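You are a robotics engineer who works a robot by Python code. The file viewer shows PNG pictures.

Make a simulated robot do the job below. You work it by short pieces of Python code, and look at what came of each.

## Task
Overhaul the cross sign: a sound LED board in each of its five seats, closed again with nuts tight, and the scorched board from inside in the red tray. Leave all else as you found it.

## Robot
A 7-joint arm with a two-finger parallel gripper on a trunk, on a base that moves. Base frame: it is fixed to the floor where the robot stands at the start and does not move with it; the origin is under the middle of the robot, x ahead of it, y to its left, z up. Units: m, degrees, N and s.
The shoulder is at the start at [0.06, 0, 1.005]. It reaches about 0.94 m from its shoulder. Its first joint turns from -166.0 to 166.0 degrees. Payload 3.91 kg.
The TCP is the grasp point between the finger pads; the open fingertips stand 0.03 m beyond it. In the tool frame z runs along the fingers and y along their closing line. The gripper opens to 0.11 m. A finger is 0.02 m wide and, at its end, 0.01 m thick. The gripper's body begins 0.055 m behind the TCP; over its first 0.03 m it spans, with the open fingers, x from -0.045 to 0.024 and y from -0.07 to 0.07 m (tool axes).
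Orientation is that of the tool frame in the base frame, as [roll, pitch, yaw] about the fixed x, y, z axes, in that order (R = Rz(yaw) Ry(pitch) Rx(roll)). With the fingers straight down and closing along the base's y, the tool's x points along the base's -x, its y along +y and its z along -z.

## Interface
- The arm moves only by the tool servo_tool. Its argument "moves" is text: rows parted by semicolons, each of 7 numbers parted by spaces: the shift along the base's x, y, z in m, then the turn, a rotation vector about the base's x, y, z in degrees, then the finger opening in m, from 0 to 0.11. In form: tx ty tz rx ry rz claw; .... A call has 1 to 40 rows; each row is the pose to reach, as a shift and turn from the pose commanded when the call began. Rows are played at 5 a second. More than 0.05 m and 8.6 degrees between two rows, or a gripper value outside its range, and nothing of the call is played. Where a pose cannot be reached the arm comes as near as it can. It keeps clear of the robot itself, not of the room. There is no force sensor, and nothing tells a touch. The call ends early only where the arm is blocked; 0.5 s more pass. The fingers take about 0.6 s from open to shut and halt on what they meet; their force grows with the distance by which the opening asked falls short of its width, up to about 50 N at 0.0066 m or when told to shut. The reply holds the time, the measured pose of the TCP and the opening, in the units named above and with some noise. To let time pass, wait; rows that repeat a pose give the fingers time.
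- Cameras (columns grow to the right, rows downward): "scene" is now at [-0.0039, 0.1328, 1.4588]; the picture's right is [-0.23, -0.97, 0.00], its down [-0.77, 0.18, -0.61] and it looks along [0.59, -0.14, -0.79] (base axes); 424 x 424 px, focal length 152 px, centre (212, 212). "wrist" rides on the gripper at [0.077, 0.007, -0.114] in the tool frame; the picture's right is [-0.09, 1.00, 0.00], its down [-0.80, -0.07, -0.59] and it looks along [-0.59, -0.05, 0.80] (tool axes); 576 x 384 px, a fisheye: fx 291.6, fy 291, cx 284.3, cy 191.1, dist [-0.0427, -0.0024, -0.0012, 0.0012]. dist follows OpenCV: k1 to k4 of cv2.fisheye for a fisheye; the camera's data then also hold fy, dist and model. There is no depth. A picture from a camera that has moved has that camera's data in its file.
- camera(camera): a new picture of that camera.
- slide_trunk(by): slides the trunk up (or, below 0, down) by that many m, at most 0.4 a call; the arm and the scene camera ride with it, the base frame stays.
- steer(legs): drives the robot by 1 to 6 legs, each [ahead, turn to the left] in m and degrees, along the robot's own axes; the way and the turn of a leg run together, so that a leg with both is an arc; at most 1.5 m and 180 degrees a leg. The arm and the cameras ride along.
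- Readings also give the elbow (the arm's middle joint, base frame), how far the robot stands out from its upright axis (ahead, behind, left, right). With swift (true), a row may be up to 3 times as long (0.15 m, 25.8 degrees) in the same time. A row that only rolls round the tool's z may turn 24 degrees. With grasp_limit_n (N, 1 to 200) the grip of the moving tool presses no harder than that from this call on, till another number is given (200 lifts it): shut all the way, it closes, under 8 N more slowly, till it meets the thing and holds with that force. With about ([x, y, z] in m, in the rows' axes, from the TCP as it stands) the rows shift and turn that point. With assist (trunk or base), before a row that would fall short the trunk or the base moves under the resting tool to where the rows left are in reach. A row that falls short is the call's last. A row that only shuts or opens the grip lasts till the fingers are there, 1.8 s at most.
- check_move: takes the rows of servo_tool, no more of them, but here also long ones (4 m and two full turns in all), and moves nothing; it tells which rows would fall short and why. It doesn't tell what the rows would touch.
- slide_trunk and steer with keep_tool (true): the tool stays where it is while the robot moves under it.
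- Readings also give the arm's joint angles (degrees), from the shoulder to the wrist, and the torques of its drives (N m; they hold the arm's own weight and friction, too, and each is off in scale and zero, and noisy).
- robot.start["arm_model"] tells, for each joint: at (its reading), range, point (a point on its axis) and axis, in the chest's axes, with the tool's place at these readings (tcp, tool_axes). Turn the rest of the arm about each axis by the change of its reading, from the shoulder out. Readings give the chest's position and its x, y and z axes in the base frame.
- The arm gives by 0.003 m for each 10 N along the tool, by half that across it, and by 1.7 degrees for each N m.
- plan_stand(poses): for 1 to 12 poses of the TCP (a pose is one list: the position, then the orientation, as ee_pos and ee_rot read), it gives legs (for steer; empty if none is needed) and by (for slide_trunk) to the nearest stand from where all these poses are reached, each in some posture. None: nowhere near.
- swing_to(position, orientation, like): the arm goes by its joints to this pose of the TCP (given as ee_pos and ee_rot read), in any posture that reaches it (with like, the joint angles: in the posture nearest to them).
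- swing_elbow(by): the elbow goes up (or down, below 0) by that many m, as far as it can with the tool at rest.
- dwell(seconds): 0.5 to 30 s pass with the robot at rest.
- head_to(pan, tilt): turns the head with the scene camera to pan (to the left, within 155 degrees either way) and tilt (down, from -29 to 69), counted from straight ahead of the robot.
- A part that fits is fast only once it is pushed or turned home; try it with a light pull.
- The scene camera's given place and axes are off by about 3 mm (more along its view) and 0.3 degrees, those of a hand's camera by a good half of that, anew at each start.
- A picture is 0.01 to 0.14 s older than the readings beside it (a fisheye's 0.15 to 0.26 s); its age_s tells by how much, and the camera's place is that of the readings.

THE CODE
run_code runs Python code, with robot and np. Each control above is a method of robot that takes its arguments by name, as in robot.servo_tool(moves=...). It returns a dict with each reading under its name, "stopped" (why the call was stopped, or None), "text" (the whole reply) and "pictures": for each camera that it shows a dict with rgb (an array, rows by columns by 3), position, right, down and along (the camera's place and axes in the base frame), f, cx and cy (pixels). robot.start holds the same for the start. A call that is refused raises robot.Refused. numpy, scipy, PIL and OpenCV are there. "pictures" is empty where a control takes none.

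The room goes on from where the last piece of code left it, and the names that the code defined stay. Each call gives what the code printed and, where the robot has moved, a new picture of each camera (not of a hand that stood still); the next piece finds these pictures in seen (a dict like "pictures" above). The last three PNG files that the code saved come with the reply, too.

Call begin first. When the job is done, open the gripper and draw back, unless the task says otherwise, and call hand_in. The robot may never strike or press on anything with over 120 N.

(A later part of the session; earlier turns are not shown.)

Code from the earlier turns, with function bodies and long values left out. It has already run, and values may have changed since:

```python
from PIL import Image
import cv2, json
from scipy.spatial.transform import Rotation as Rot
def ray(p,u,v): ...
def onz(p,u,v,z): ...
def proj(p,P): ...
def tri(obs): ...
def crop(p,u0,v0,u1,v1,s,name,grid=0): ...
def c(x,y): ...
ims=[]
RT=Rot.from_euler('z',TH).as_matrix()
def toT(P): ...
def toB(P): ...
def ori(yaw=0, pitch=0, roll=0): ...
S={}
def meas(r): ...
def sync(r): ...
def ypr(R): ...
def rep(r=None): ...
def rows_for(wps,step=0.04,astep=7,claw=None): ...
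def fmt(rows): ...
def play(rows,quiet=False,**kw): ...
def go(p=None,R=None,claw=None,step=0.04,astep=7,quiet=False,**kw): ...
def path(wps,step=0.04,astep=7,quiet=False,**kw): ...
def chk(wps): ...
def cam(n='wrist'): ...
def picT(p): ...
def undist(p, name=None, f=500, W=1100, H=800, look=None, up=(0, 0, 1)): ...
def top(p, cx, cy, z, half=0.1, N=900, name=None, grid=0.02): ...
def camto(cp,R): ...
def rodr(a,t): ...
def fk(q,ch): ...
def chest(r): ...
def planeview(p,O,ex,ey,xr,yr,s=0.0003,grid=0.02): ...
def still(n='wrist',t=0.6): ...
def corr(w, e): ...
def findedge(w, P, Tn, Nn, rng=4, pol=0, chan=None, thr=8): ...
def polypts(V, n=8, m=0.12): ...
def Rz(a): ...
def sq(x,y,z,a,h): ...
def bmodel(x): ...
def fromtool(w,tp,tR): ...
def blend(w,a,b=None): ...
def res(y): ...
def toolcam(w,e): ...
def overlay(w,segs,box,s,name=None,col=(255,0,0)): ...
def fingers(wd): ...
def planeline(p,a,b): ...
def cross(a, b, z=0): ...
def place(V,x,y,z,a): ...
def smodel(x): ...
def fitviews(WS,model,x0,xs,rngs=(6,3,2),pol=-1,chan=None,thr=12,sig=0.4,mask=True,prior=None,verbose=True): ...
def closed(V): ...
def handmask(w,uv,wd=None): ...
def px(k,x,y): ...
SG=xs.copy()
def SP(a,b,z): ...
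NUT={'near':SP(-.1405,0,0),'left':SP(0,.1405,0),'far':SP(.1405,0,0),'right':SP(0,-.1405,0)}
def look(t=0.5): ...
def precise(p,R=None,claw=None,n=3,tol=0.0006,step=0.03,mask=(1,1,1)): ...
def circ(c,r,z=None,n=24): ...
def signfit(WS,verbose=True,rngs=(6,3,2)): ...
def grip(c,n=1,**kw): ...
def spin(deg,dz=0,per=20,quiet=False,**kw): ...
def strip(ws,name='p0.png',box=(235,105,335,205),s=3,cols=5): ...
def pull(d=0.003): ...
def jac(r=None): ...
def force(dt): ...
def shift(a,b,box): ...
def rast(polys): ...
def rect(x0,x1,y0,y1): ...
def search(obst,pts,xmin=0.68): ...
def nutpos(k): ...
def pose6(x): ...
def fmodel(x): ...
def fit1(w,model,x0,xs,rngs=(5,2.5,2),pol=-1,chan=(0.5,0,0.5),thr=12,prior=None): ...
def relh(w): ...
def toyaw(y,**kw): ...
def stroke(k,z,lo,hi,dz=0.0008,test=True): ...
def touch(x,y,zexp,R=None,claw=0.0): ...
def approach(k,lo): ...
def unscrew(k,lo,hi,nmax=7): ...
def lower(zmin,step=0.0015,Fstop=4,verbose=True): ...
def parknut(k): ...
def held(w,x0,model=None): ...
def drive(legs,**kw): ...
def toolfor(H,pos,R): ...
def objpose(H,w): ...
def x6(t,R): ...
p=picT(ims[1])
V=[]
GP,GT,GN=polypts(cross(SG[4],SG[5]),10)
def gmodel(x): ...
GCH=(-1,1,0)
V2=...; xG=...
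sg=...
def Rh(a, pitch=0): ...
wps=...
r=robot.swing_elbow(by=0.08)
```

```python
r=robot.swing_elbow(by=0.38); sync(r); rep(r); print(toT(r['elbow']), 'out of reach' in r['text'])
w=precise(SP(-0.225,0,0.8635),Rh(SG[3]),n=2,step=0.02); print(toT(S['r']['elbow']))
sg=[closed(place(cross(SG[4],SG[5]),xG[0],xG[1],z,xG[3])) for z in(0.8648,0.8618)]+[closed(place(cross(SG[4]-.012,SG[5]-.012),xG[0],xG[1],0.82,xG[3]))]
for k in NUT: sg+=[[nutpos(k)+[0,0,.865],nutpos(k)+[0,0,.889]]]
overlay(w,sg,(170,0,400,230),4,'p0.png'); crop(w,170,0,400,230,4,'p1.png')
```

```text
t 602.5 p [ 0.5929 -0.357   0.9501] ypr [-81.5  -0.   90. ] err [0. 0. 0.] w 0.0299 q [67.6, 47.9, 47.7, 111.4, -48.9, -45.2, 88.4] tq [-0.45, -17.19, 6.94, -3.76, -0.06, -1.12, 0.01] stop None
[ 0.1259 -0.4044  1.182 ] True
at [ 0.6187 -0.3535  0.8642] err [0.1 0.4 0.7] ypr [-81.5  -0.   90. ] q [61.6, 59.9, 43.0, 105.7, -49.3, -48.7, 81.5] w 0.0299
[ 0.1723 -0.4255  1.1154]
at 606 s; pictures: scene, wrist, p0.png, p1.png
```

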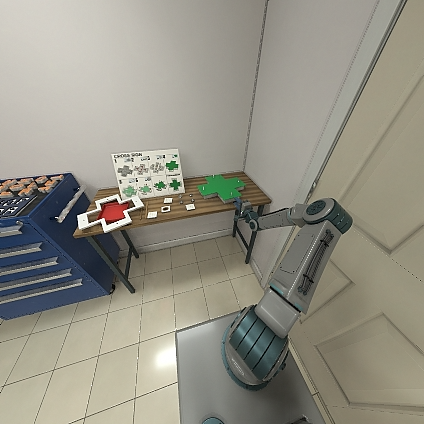

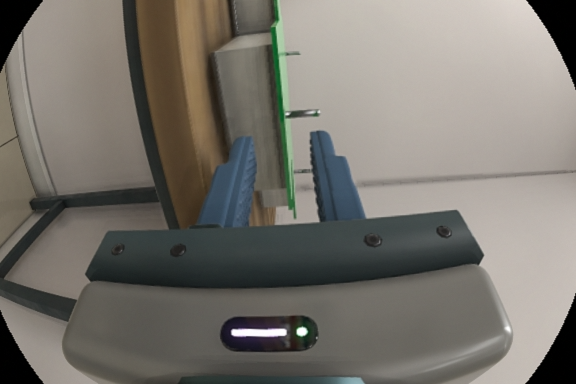

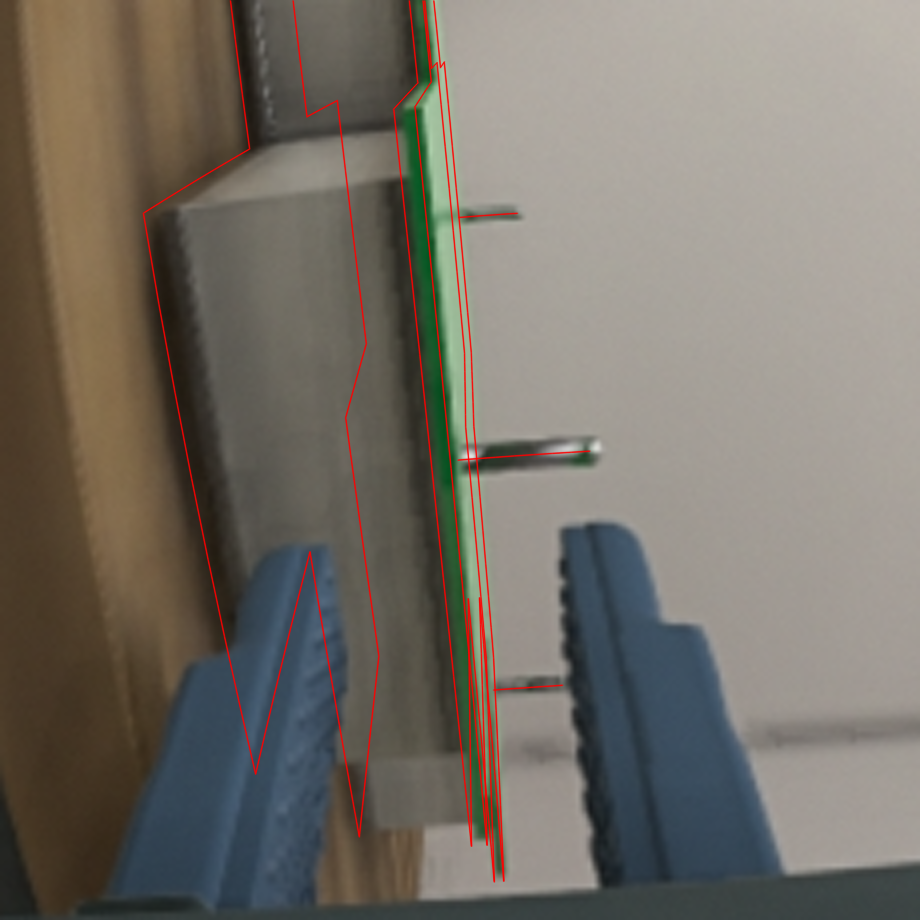

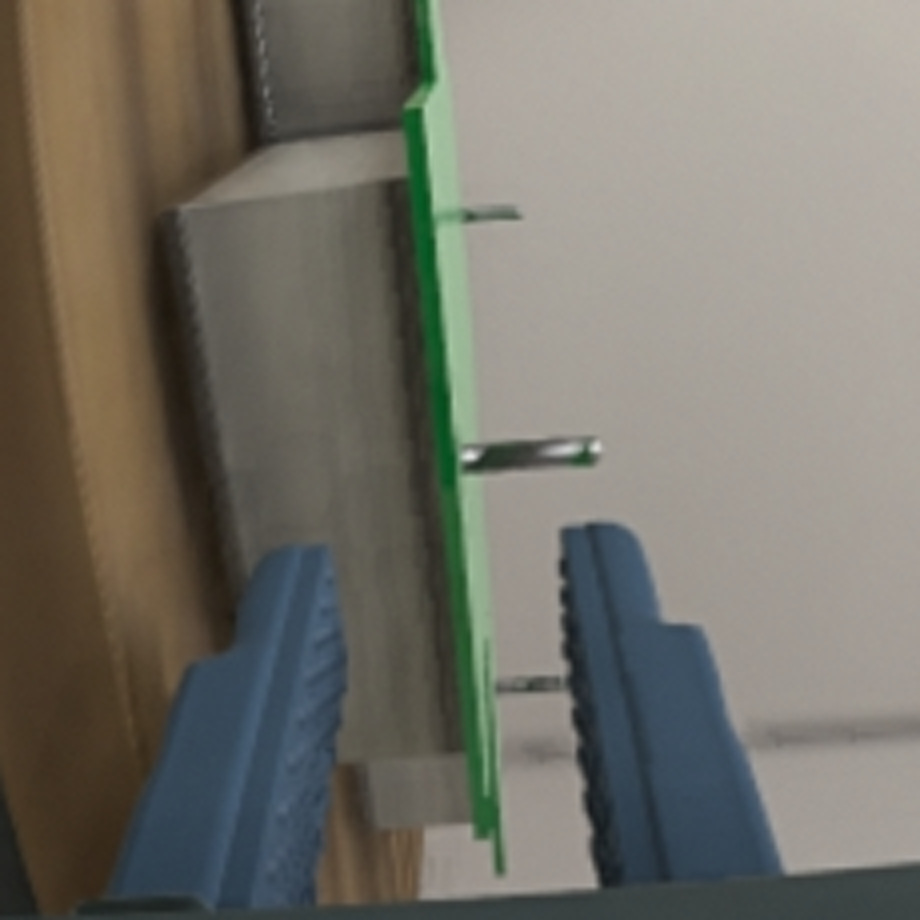

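```python
ex=Rz(SG[3])[:,0]; ey=Rz(SG[3])[:,1]
def rel(p): return (p-SP(0,0,0))@Rz(SG[3])
go(S['p']+0.03*ex+[0,0,-0.0003],claw=0.016,step=0.006,quiet=True); w=look(); tq=np.array(S['r']['joint torques']); print(rel(w['tp']))
for i in range(6):
    go(S['p']+0.0015*ex,quiet=True); w=look(); F=force(np.array(S['r']['joint torques'])-tq); print(rel(w['tp']),(F@Rz(SG[3])).round(1))
    if F@ex>2.5 or rel(w['tp'])[0]>-0.1878: break
overlay(w,sg,(200,30,380,230),5,'p0.png'); crop(w,200,30,380,230,5,'p1.png')
```

```text
[-0.1937  0.0006  0.8622]
[-0.1931 -0.0014  0.8623] [ 0.3 -0.1 -0.1]
[-0.1898  0.0005  0.8616] [ 0.2 -0.  -0.1]
[-0.1894  0.0009  0.8621] [ 0.1 -0.  -0.1]
[-0.1889  0.0002  0.862 ] [ 0.8 -0.1 -0.1]
[-0.1861  0.0012  0.8622] [ 0.4 -0.2 -0. ]
at 613 s; pictures: scene, wrist, p0.png, p1.png
```

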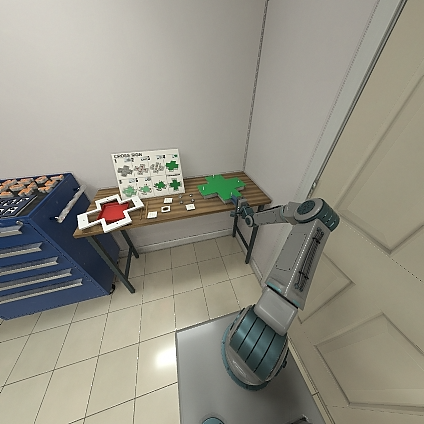

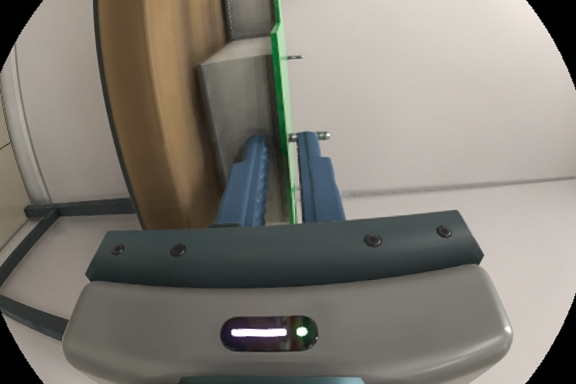

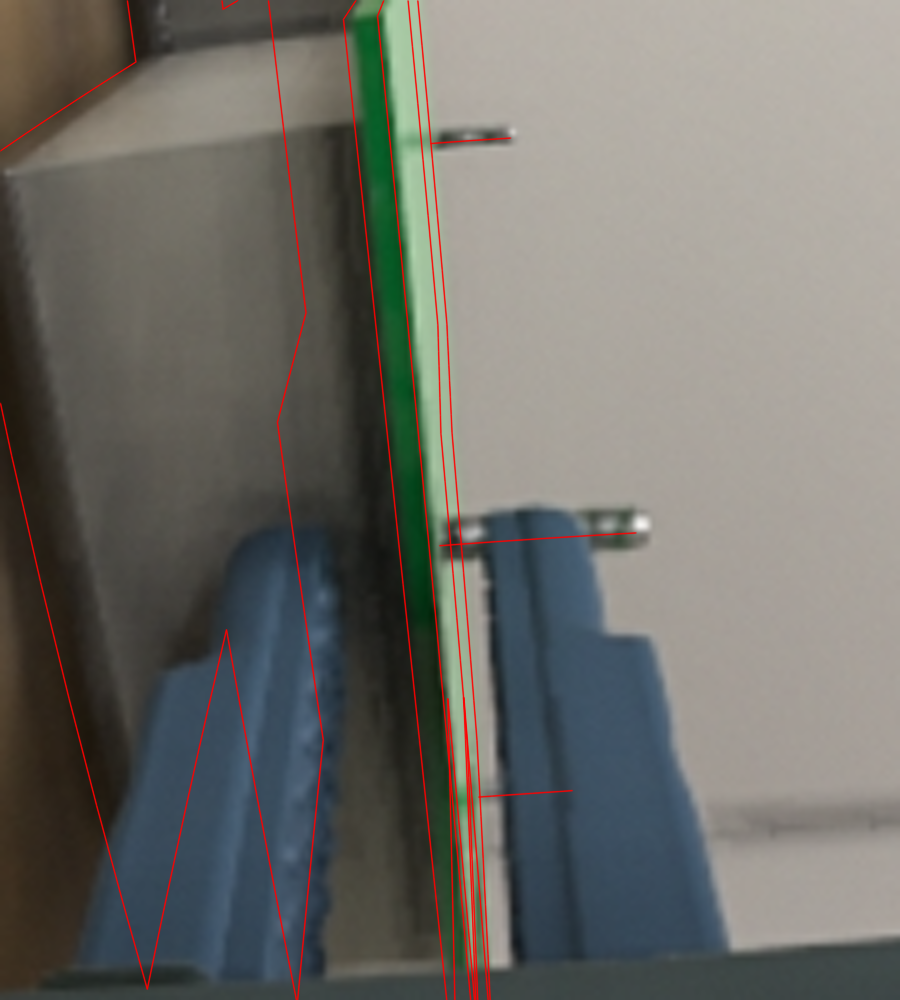

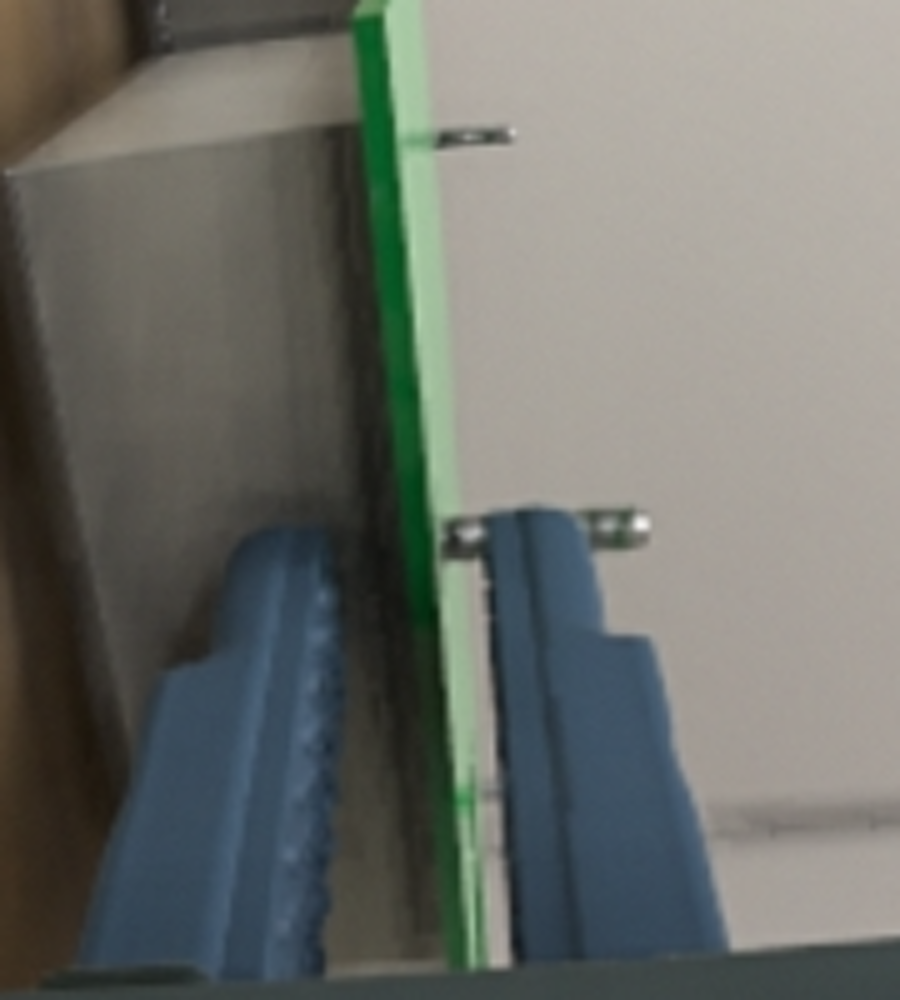

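```python
go(S['p']+[0,0,0.002],quiet=True); wpre=look(); print(rel(wpre['tp']),ypr(wpre['tR']))
grip(0.008,1,quiet=True); grip(0.0,3); wg=look(); tq=np.array(S['r']['joint torques']); print(rel(wg['tp']))
PG0=(S['p'].copy(),S['R'].copy())
ws=[wpre,wg]
for i in range(2):
    go(S['p']+[0,0,0.003],step=0.001,quiet=True); w=look(); ws.append(w); print(rel(w['tp']),np.degrees(np.arcsin(w['tR'][2,2])).round(2),(force(np.array(S['r']['joint torques'])-tq)).round(1),w['wd'])
strip(ws,box=(235,0,345,230),s=4,cols=4)
```

```text
[-0.1875  0.0015  0.8648] [-81.5201  -0.0243  89.9203]
t 616.1 p [ 0.6571 -0.3472  0.8638] ypr [-81.5  -0.   90. ] err [ 1.1  0.8 -1. ] w 0.0023 q [57.5, 62.1, 43.3, 99.1, -48.4, -45.5, 82.3] tq [-0.58, -21.95, 8.01, -3.77, -0.22, -1.42, 0.03] stop None
[-0.187   0.0013  0.8639]
[-0.1869  0.0011  0.8664] -0.4 [-0.8  0.   1. ] 0.0023
[-0.1881  0.0007  0.87  ] -0.49 [-0.5  0.2  1.4] 0.0023
at 619 s; pictures: scene, wrist, p0.png
```

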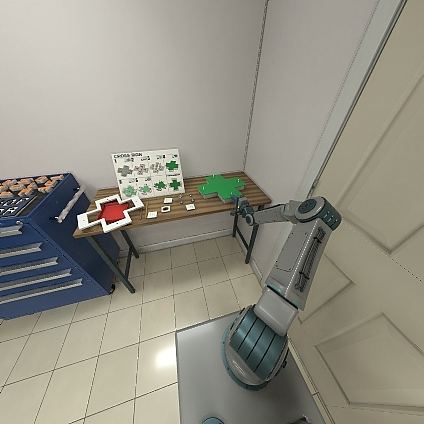

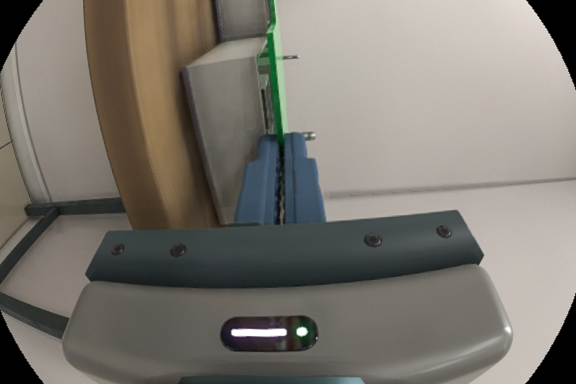

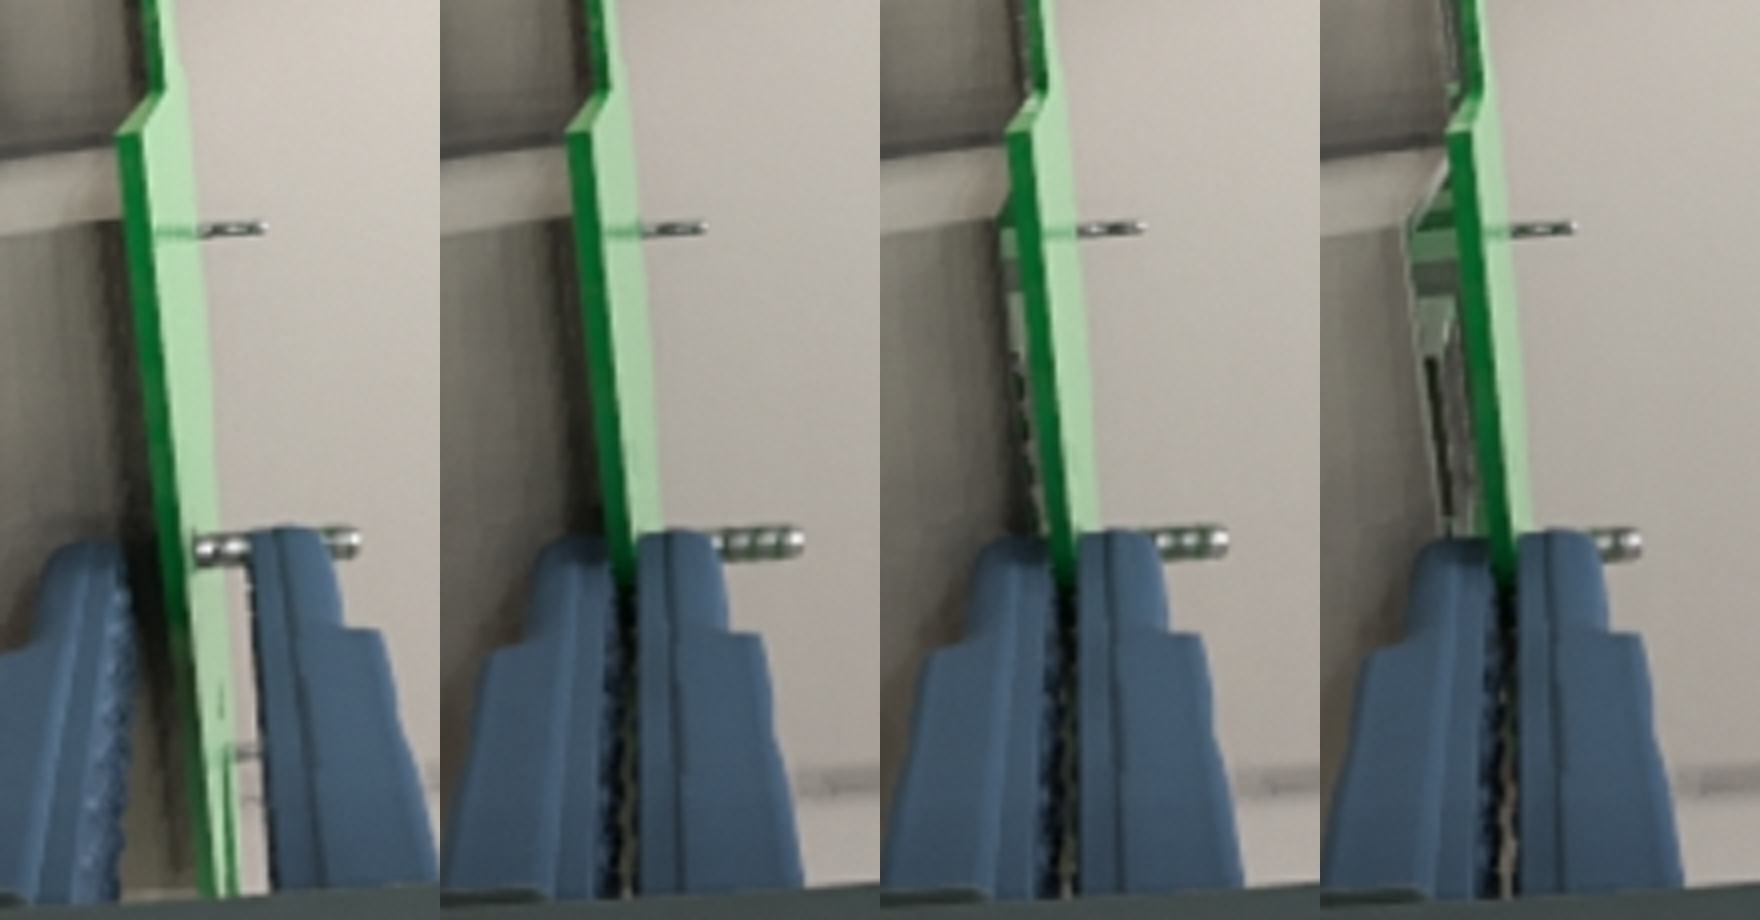

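```python
def pitchup(d): go(None,Rot.from_rotvec(-d*Rz(np.degrees(np.arctan2(S['R'][1,2],S['R'][0,2])))[:,1],degrees=True).as_matrix()@S['R'],quiet=True)
pitchup(0.7)
ws=[]
for d in(0.006,0.006,0.006,0.006,0.012):
    go(S['p']+[0,0,d],step=0.0015,quiet=True); w=look(); ws.append(w); print(rel(w['tp']),np.degrees(np.arcsin(w['tR'][2,2])).round(2),(force(np.array(S['r']['joint torques'])-tq)).round(1),w['wd'])
strip(ws,box=(205,0,325,230),s=3,cols=5)
```

```text
[-0.1859 -0.0002  0.875 ] 0.07 [-1.  -0.   2.9] 0.0023
[-0.1862 -0.0003  0.8826] 0.33 [-0.8 -0.1  2.8] 0.0023
[-0.1872  0.0008  0.8877] 0.25 [-0.6 -0.1  2.8] 0.0026
[-0.1869  0.0001  0.8931] 0.3 [-0.7 -0.1  2.9] 0.0026
[-0.187   0.0014  0.9062] 0.25 [-0.1 -0.3  2.8] 0.0026
at 629 s; pictures: scene, wrist, p0.png
```

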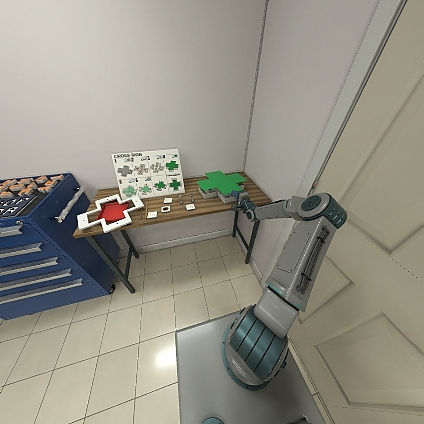

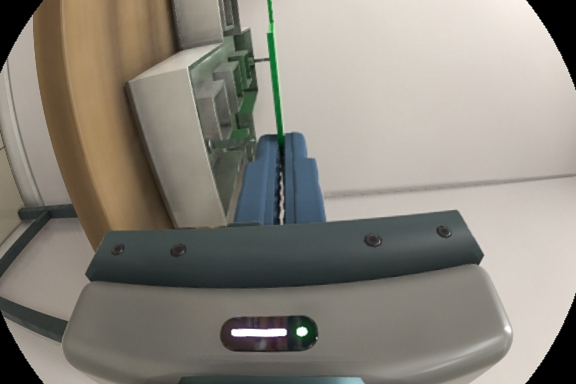

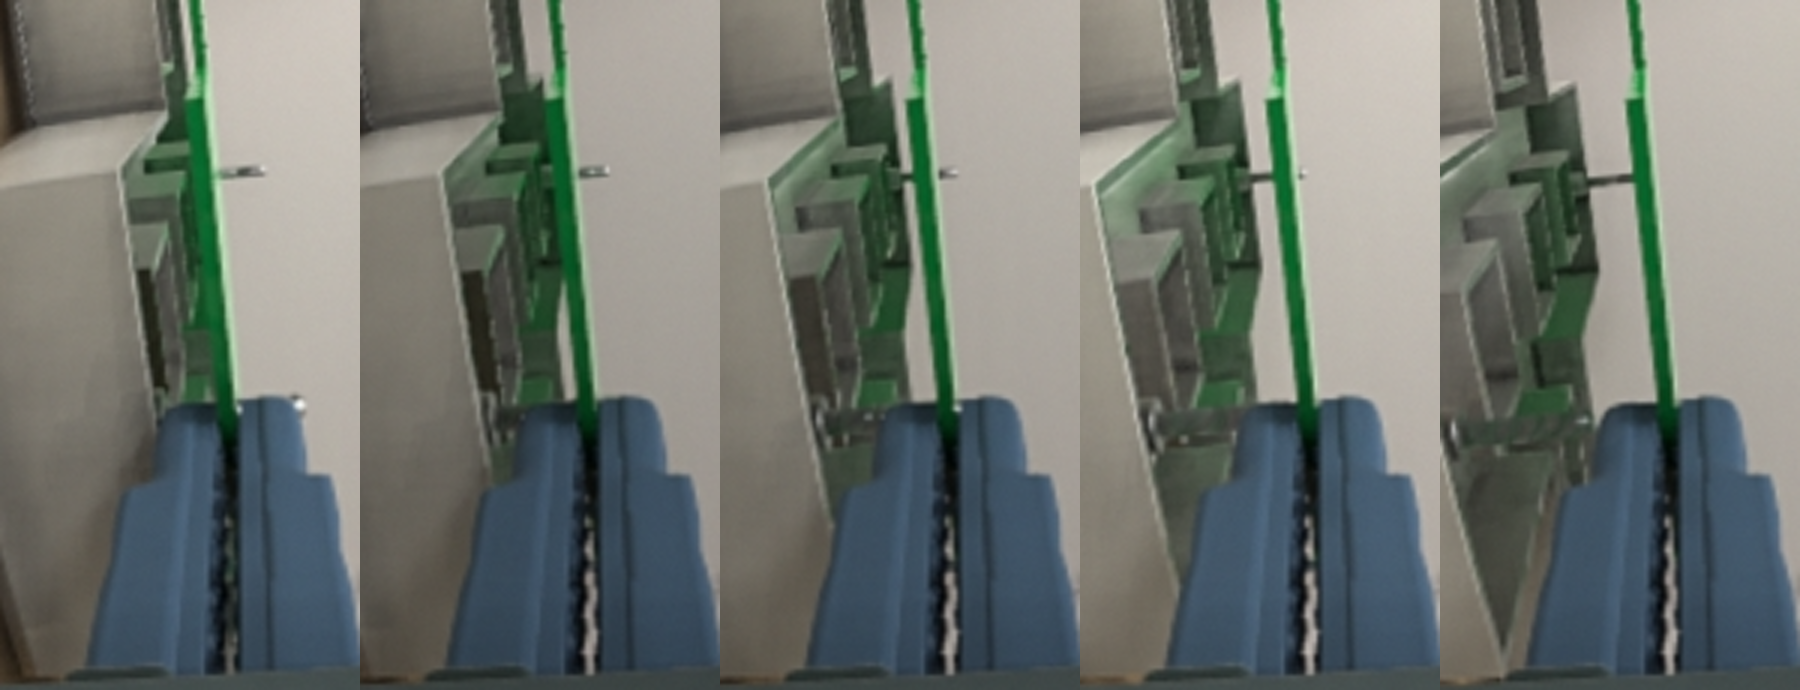

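```python
pitchup(2.3)
go(S['p']+[0,0,0.03],step=0.004,quiet=True); wa=look(); print(rel(wa['tp']),np.degrees(np.arcsin(wa['tR'][2,2])).round(2),wa['wd'])
sc=cam('scene')
wb=look(2)
def faceH(droop,dx=0,dy=0,da=0,roll=0):
    # pose of the face (mid-plane centre) in the tool frame; pivot at the pinch
    Ro=Rh(0).T@Rz(da)@Rot.from_euler('y',droop,degrees=True).as_matrix()@Rot.from_euler('x',roll,degrees=True).as_matrix()
    piv=np.array([0,0,0.0245])
    return piv+Ro@[0.1625+dx,-0.001+dy,0],Ro
def facesegs(H,w):
    t,R=objpose(H,w); return [closed(cross(SG[4],SG[5],z))@R.T+t for z in(-.0015,.0015)]
L=[cv2.resize(np.ascontiguousarray(w['rgb'][0:150,250:300]),None,fx=7,fy=7,interpolation=cv2.INTER_CUBIC) for w in(ws[-1],wa,wb)]
L+=[overlay(wb,facesegs(faceH(d),wb),(250,0,300,150),7) for d in(2,3)]
Image.fromarray(np.hstack(L)).save('p0.png')
overlay(sc,facesegs(faceH(2.5),wa)[1:],(185,155,265,215),12,'p1.png')
```

```text
[-0.186  -0.      0.9367] 2.7 0.0026
at 634 s; pictures: scene, wrist, p0.png, p1.png
```

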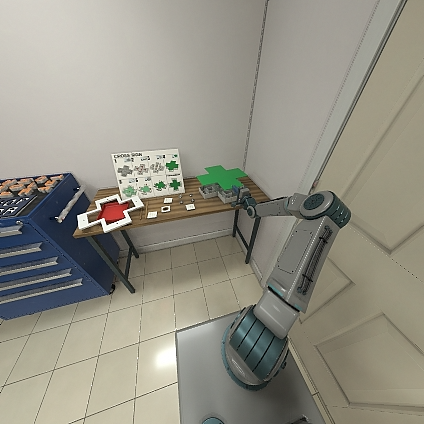

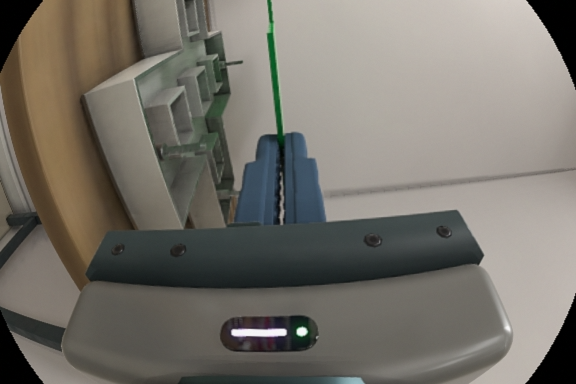

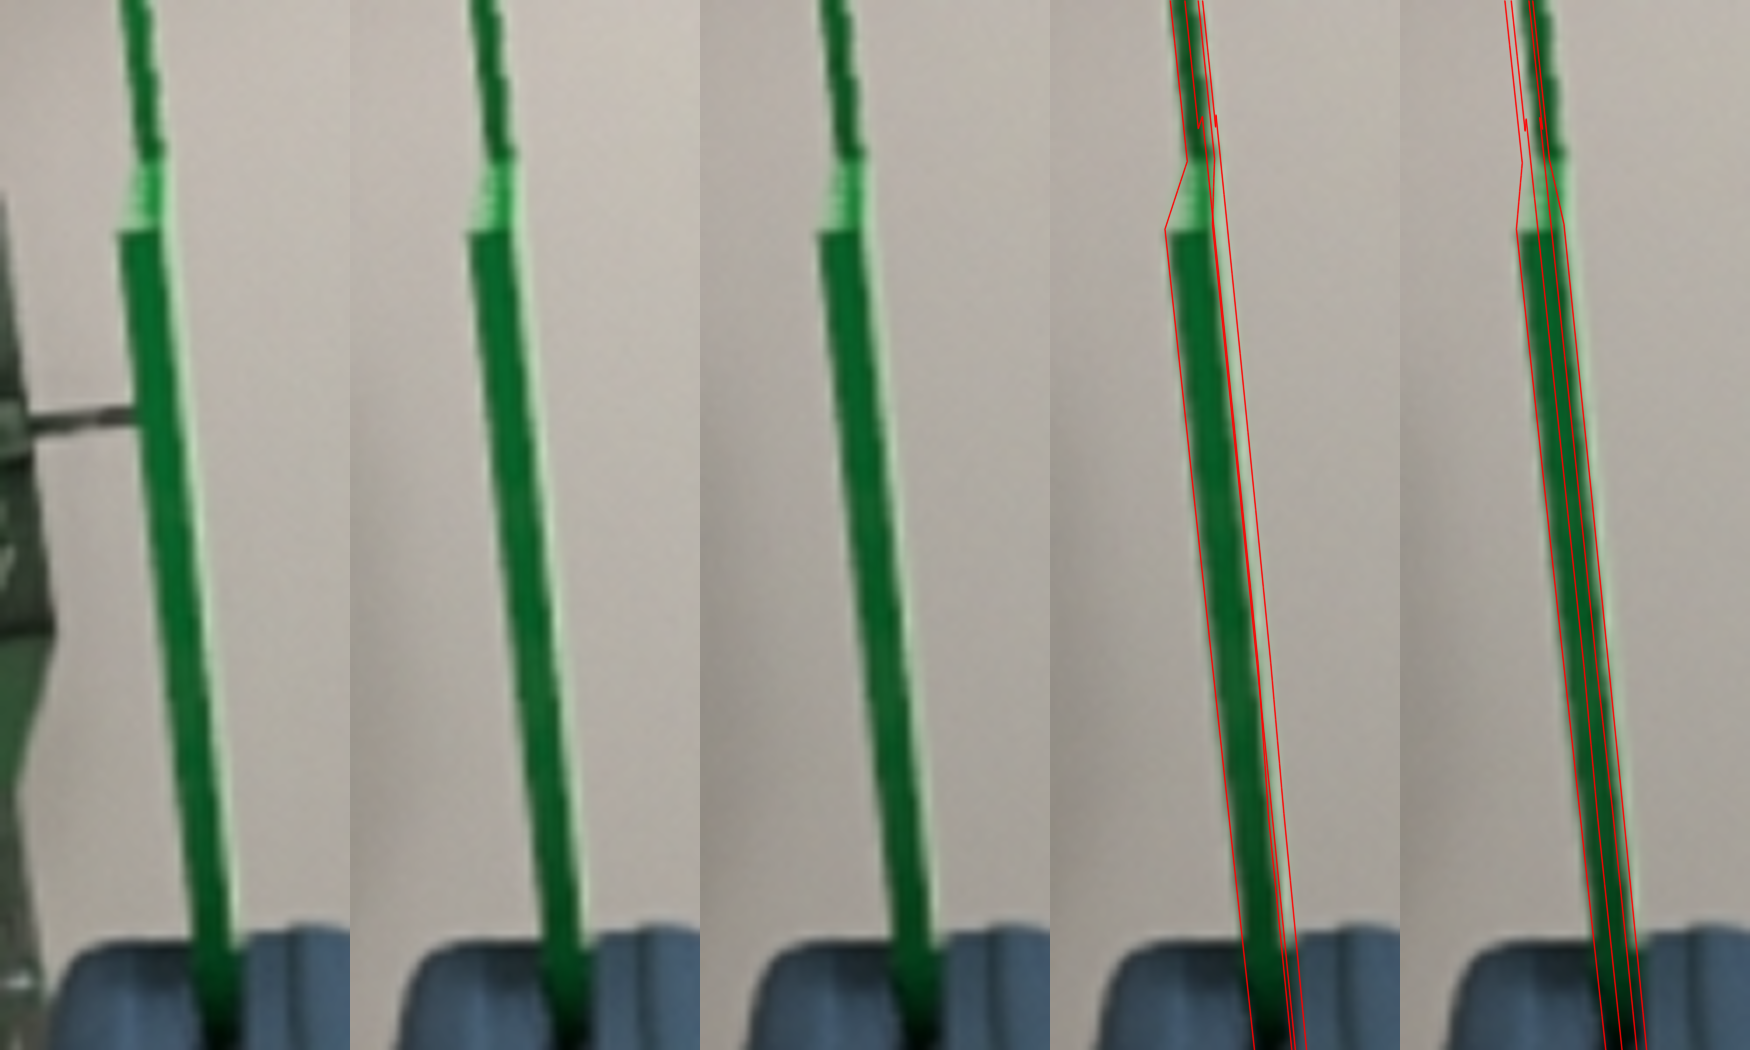

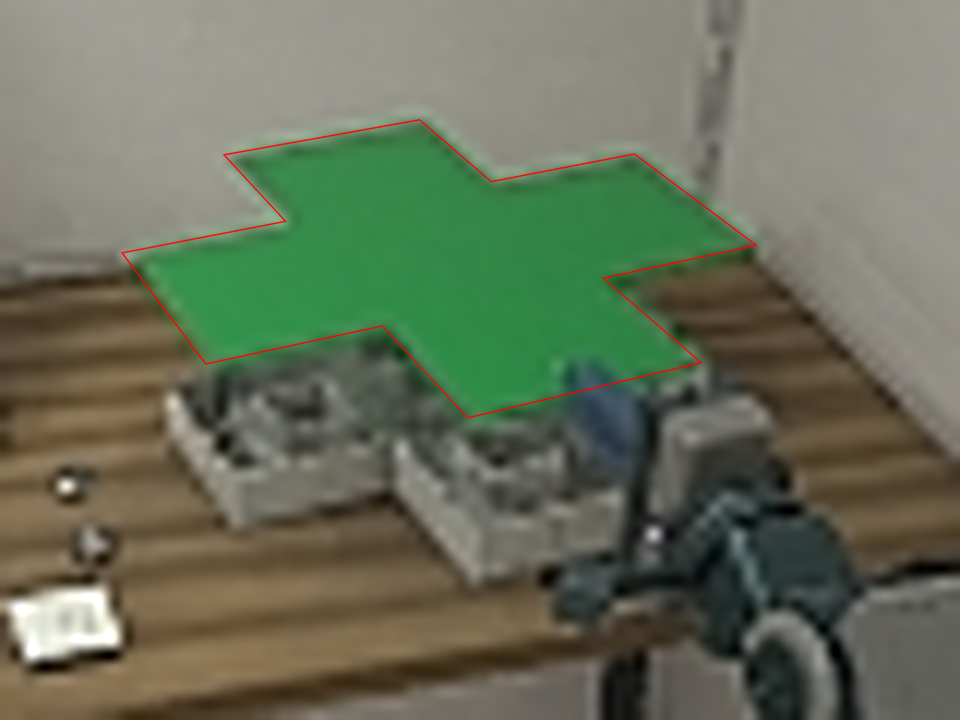

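```python
HG=faceH(1.9); wref_face=wb
def Rf(a,p=0.45): return Rz(a)@Rot.from_euler('y',-p,degrees=True).as_matrix()
wps=[toolfor(HG,(0.74,-0.31,0.94),Rf(9)),toolfor(HG,(0.735,-0.1,0.94),Rf(12)),toolfor(HG,(0.735,0.12,0.94),Rf(17)),toolfor(HG,(0.735,0.365,0.94),Rf(22.2))]
chk(wps)
for wp in wps[:2]:
    go(*wp,step=0.008,astep=2); print(toT(S['r']['elbow']))
w=look(); print(shift(wref_face,w,(262,10,285,45)))
```

```text
every row is in reach
t 636.9 p [ 0.5561 -0.3392  0.9366] ypr [-81.2  -0.   92.2] err [ 1.  -0.9 -1.1] w 0.0026 q [70.6, 47.7, 48.2, 119.5, -47.8, -52.2, 83.3] tq [-0.92, -17.26, 7.54, -4.62, -0.28, -2.09, 0.01] stop None
[ 0.1136 -0.4079  1.1857]
t 643.1 p [ 0.5515 -0.1379  0.9375] ypr [-78.1  -0.   92.2] err [-0.4 -0.  -0.2] w 0.0026 q [50.1, 44.2, 51.6, 131.8, -19.7, -65.0, 64.4] tq [-0.4, -15.92, 7.07, -3.78, -0.96, -1.95, 0.06] stop None
[ 0.1873 -0.3331  1.1993]
[0.2141 0.2777]
at 644 s; pictures: scene, wrist
```

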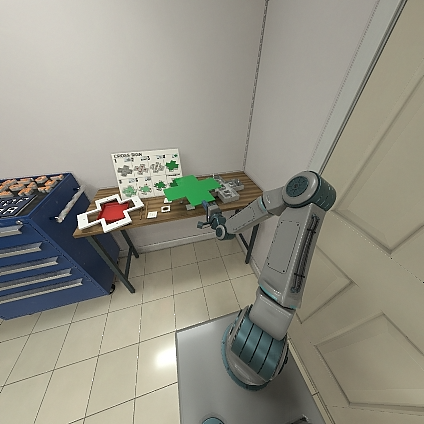

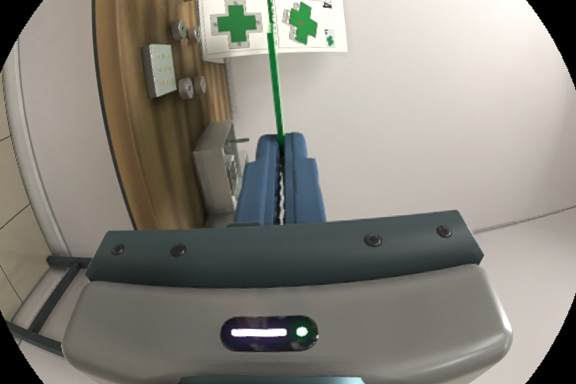

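```python
for wp in wps[2:]:
    go(*wp,step=0.008,astep=2)
path([toolfor(HG,(0.738,0.371,0.90),Rf(22.2)),toolfor(HG,(0.742,0.380,0.868),Rf(22.2))],step=0.005)
w=look(); print(x6(*objpose(HG,w)))
robot.head_to(pan=25,tilt=35); sc=cam('scene')
u,v=proj(sc,(0.74,0.38,0.86)).astype(int); overlay(sc,facesegs(HG,w)[1:],(u-45,v-35,u+45,v+35),11,'p1.png')
```

```text
t 649.2 p [0.5571 0.0661 0.9383] ypr [-73.   -0.1  92.1] err [ 1.2 -0.2  0.6] w 0.0026 q [23.6, 49.5, 55.3, 125.6, 0.7, -72.6, 51.3] tq [-0.32, -17.19, 7.84, -4.19, -1.44, -1.63, 0.06] stop None
t 655.5 p [0.5606 0.2949 0.9364] ypr [-67.9  -0.2  92.2] err [-0.9 -0.4 -1.3] w 0.0026 q [-5.5, 60.2, 55.1, 100.5, 12.1, -71.1, 39.0] tq [-0.97, -22.18, 8.58, -4.97, -1.74, -1.32, 0.0] stop None
t 659.2 p [0.5686 0.3098 0.8646] ypr [-67.9  -0.2  92.2] err [ 0.1 -0.5 -1.1] w 0.0026 q [-9.2, 69.2, 51.2, 95.3, 6.1, -73.7, 41.0] tq [-0.27, -24.26, 9.17, -3.71, -1.54, -1.48, 0.03] stop None
[ 0.7418  0.3793  0.867  22.0872  0.2118 -0.3542]
at 661 s; pictures: scene, wrist, p1.png
```

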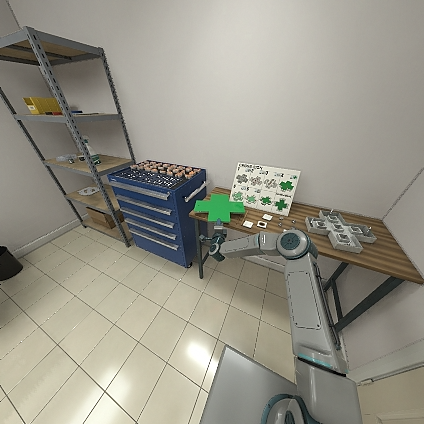

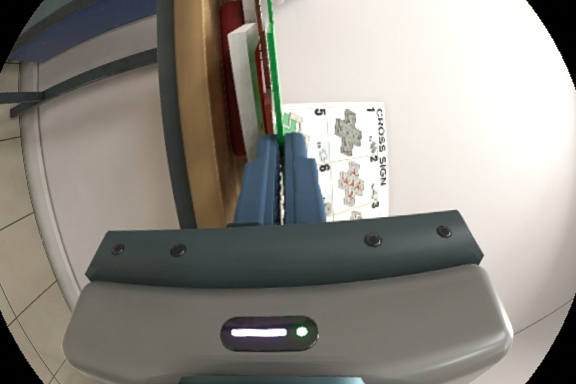

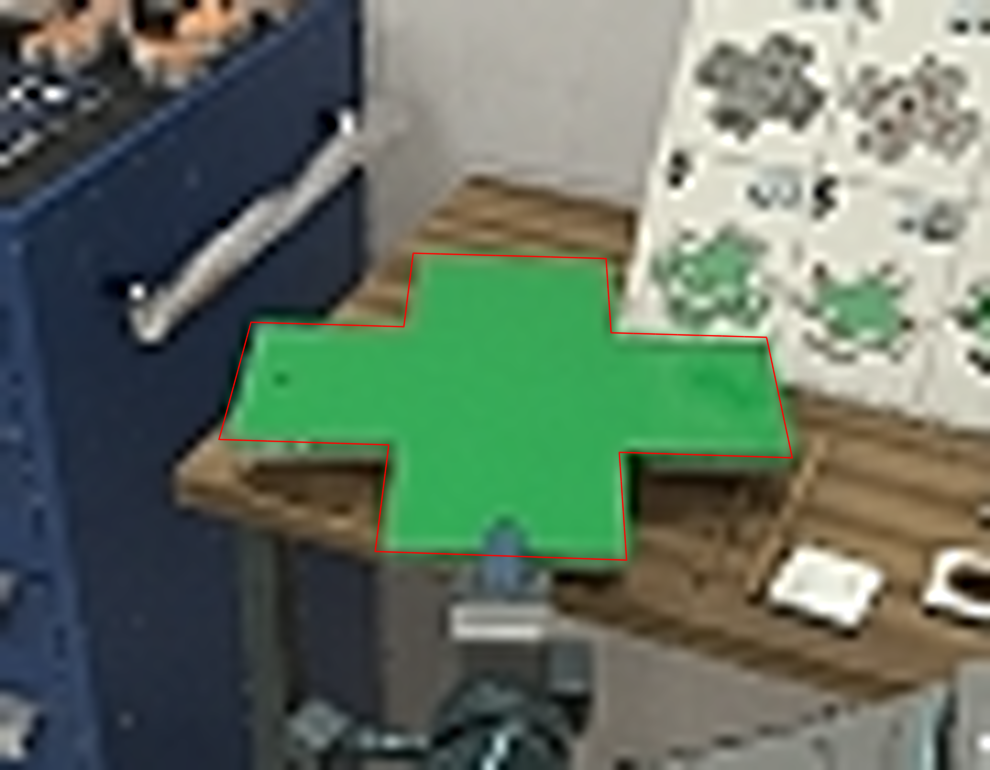

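```python
tq=np.array(S['r']['joint torques']); e=S['p']-w['tp']; print(e)
p=S['p'].copy()
go([p[0],p[1],0.859+0.0008],Rh(22.2,1.8),step=0.002,astep=0.4,quiet=True); w=look(); print(w['tp'],force(np.array(S['r']['joint torques'])-tq).round(1)); ws=[w]
go([p[0],p[1],0.855+0.0005],Rh(22.2,0.1),step=0.001,astep=0.4,quiet=True); w=look(); print(w['tp'],force(np.array(S['r']['joint torques'])-tq).round(1)); ws+=[w]
PGP=(S['p'].copy(),S['R'].copy(),w['tp'].copy())
grip(0.008,2,quiet=True); grip(0.016,2,quiet=True); w=look(); ws+=[w]; print(w['tp'])
strip(ws,box=(205,0,345,230),s=4,cols=3)
```

```text
[0.0003 0.0003 0.0007]
[0.5678 0.3107 0.8596] [-0.3 -0.3  0. ]
[0.5675 0.3099 0.8563] [-0.1  0.1 -2.7]
[0.5675 0.3101 0.8552]
at 667 s; pictures: scene, wrist, p0.png
```

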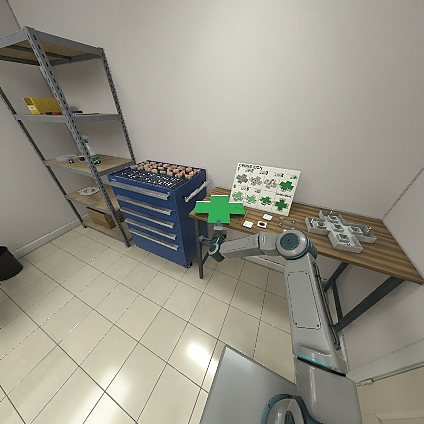

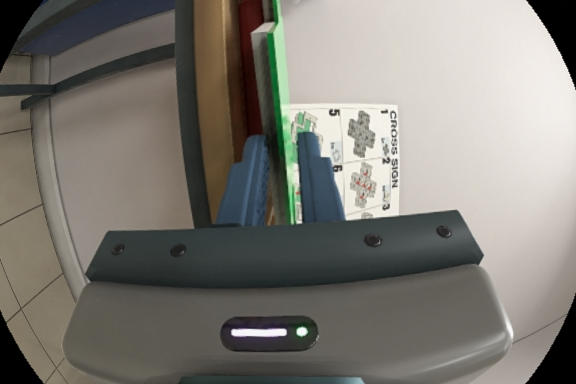

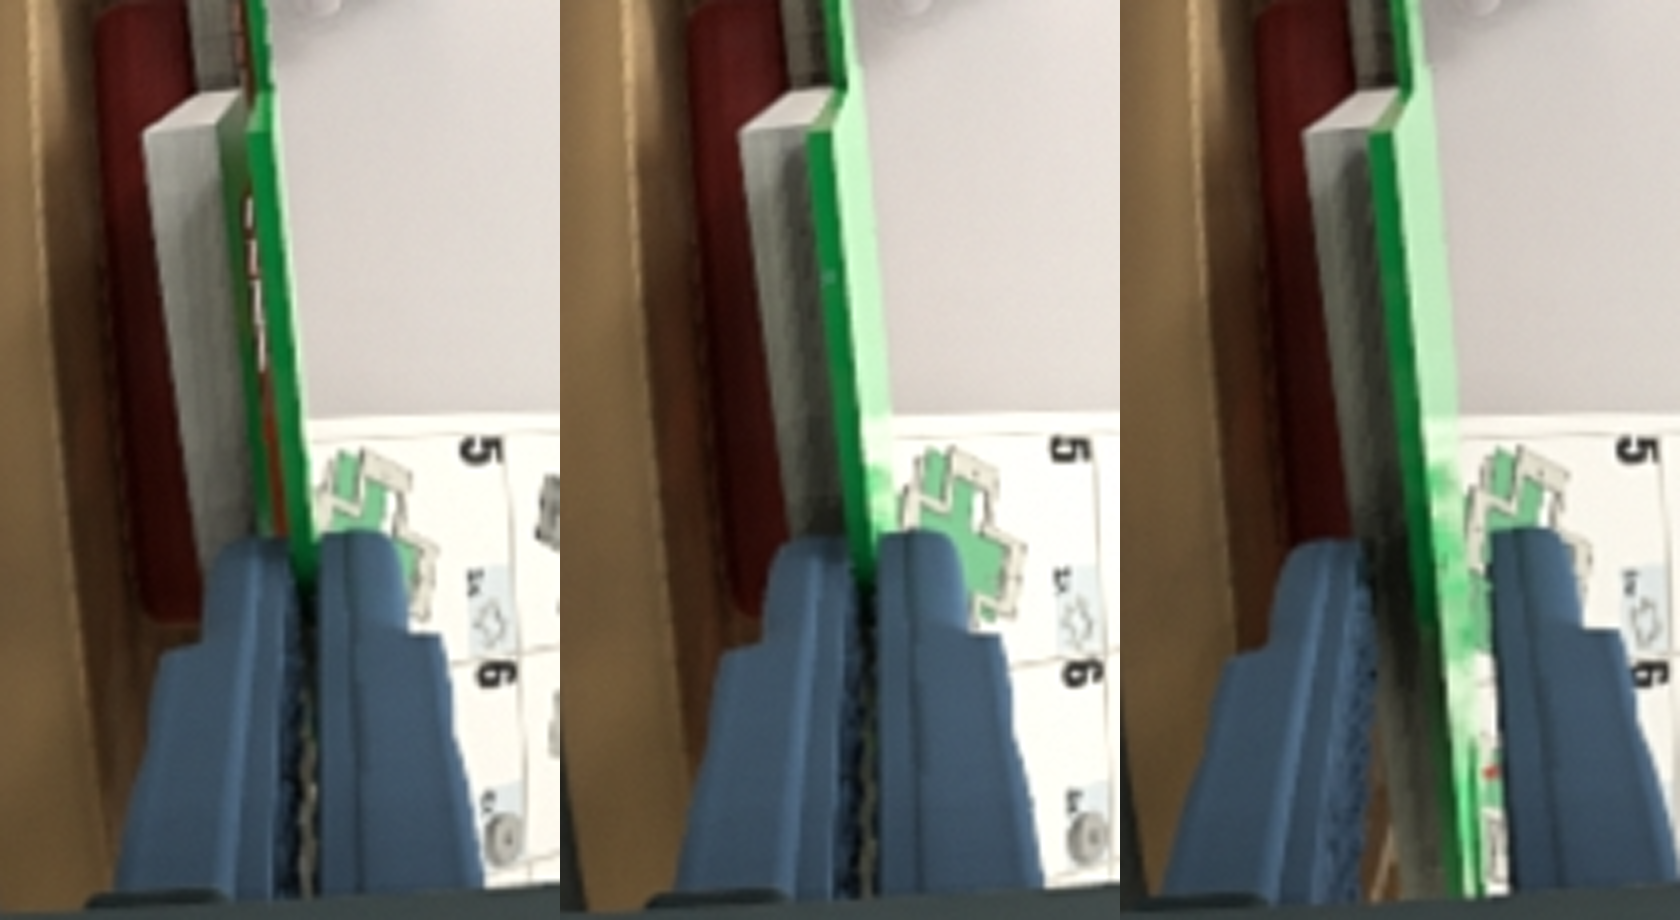

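```python
wrel_face=ws[-1]; QPARK=S['r']['joint angles']
go(S['p']-0.07*S['R'][:,2],step=0.01,quiet=True)
go((0.50,0.15,1.0),Rh(10),quiet=True)
wps=[((0.50,0.0,1.0),ori(0,50)),((0.46,-0.2,1.0),ori(0,0))]
chk(wps); path(wps,astep=6); print(toT(S['r']['elbow']))
r=robot.slide_trunk(by=0.18); sync(r)
drive([[0.40,0]])
robot.head_to(pan=-15,tilt=55)
```

```text
every row is in reach
t 675.8 p [ 0.4601 -0.1986  1.    ] ypr [ 0.2 -0.1 -0.1] err [0.1 1.4 0. ] w 0.0155 q [59.5, 34.4, 75.8, 96.5, 145.8, -76.8, -157.9] tq [-0.22, -12.22, 5.33, -5.69, -0.23, -0.11, 0.06] stop None
[ 0.1294 -0.3112  1.2568]
chest [ 0.3216 -0.1394  1.1248] -0.3 None
t 680.8 p [ 0.8542 -0.2023  1.18  ] ypr [-0.1 -0.1 -0. ] err [0. 0. 0.] w 0.0155 q [59.7, 34.7, 76.5, 96.3, 145.4, -77.3, -157.5] tq [-0.35, -13.29, 6.04, -5.41, -0.14, 0.03, 0.01] stop None
at 682 s; pictures: scene, wrist
```

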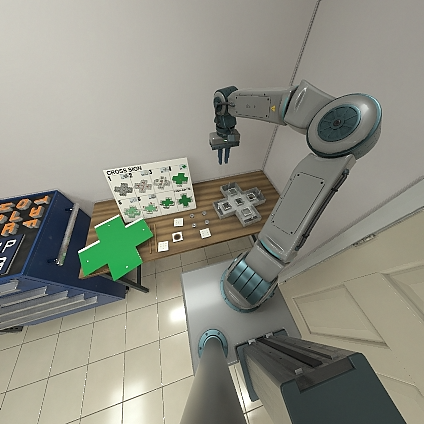

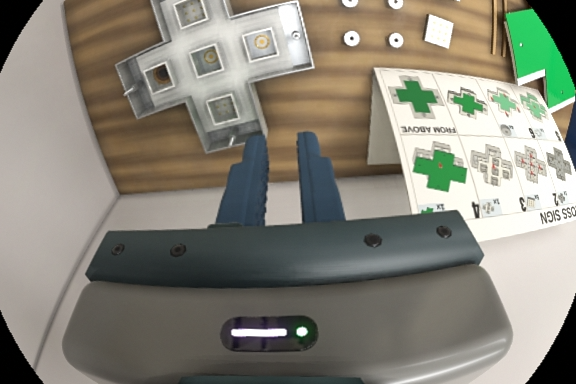

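```python
def rpyB(R): return Rot.from_matrix(RT@R).as_euler('xyz',degrees=True).tolist()
def swing(p,R,like):
    r=robot.swing_to(position=toB(p).tolist(),orientation=rpyB(R),like=like); sync(r); rep(r); print(toT(r['elbow'])); return r
go((0.70,-0.15,1.24),quiet=True)
swing((0.72,-0.2,1.22),ori(0,0),[10,0,0,110,0,70,-10])
V=[]
for pos,R in [((0.86,-0.32,1.04),ori(8.4,-8)),((0.82,-0.31,1.0),ori(8.4,0)),((0.84,-0.30,1.02),ori(-81,-5))]:
    go(pos,R,0.11,astep=8,quiet=True); V.append(look())
top(V[0],0.84,-0.32,0.845,0.19,1000,'p0.png',0.04); top(V[2],0.84,-0.32,0.845,0.19,1000,'p1.png',0.04)
crop(V[1],120,0,450,230,4,'p2.png')
```

```text
t 693.7 p [ 0.7201 -0.2003  1.2199] ypr [ 0.1 -0.2 -0. ] err [0. 0. 0.] w 0.0155 q [10.3, -5.4, 0.5, 114.9, 0.0, 70.6, -10.2] tq [-0.46, -7.62, 0.48, -6.65, -0.06, -0.12, 0.05] stop None
[ 0.3837 -0.1414  1.5065]
at 700 s; pictures: scene, wrist, p0.png, p1.png, p2.png
```

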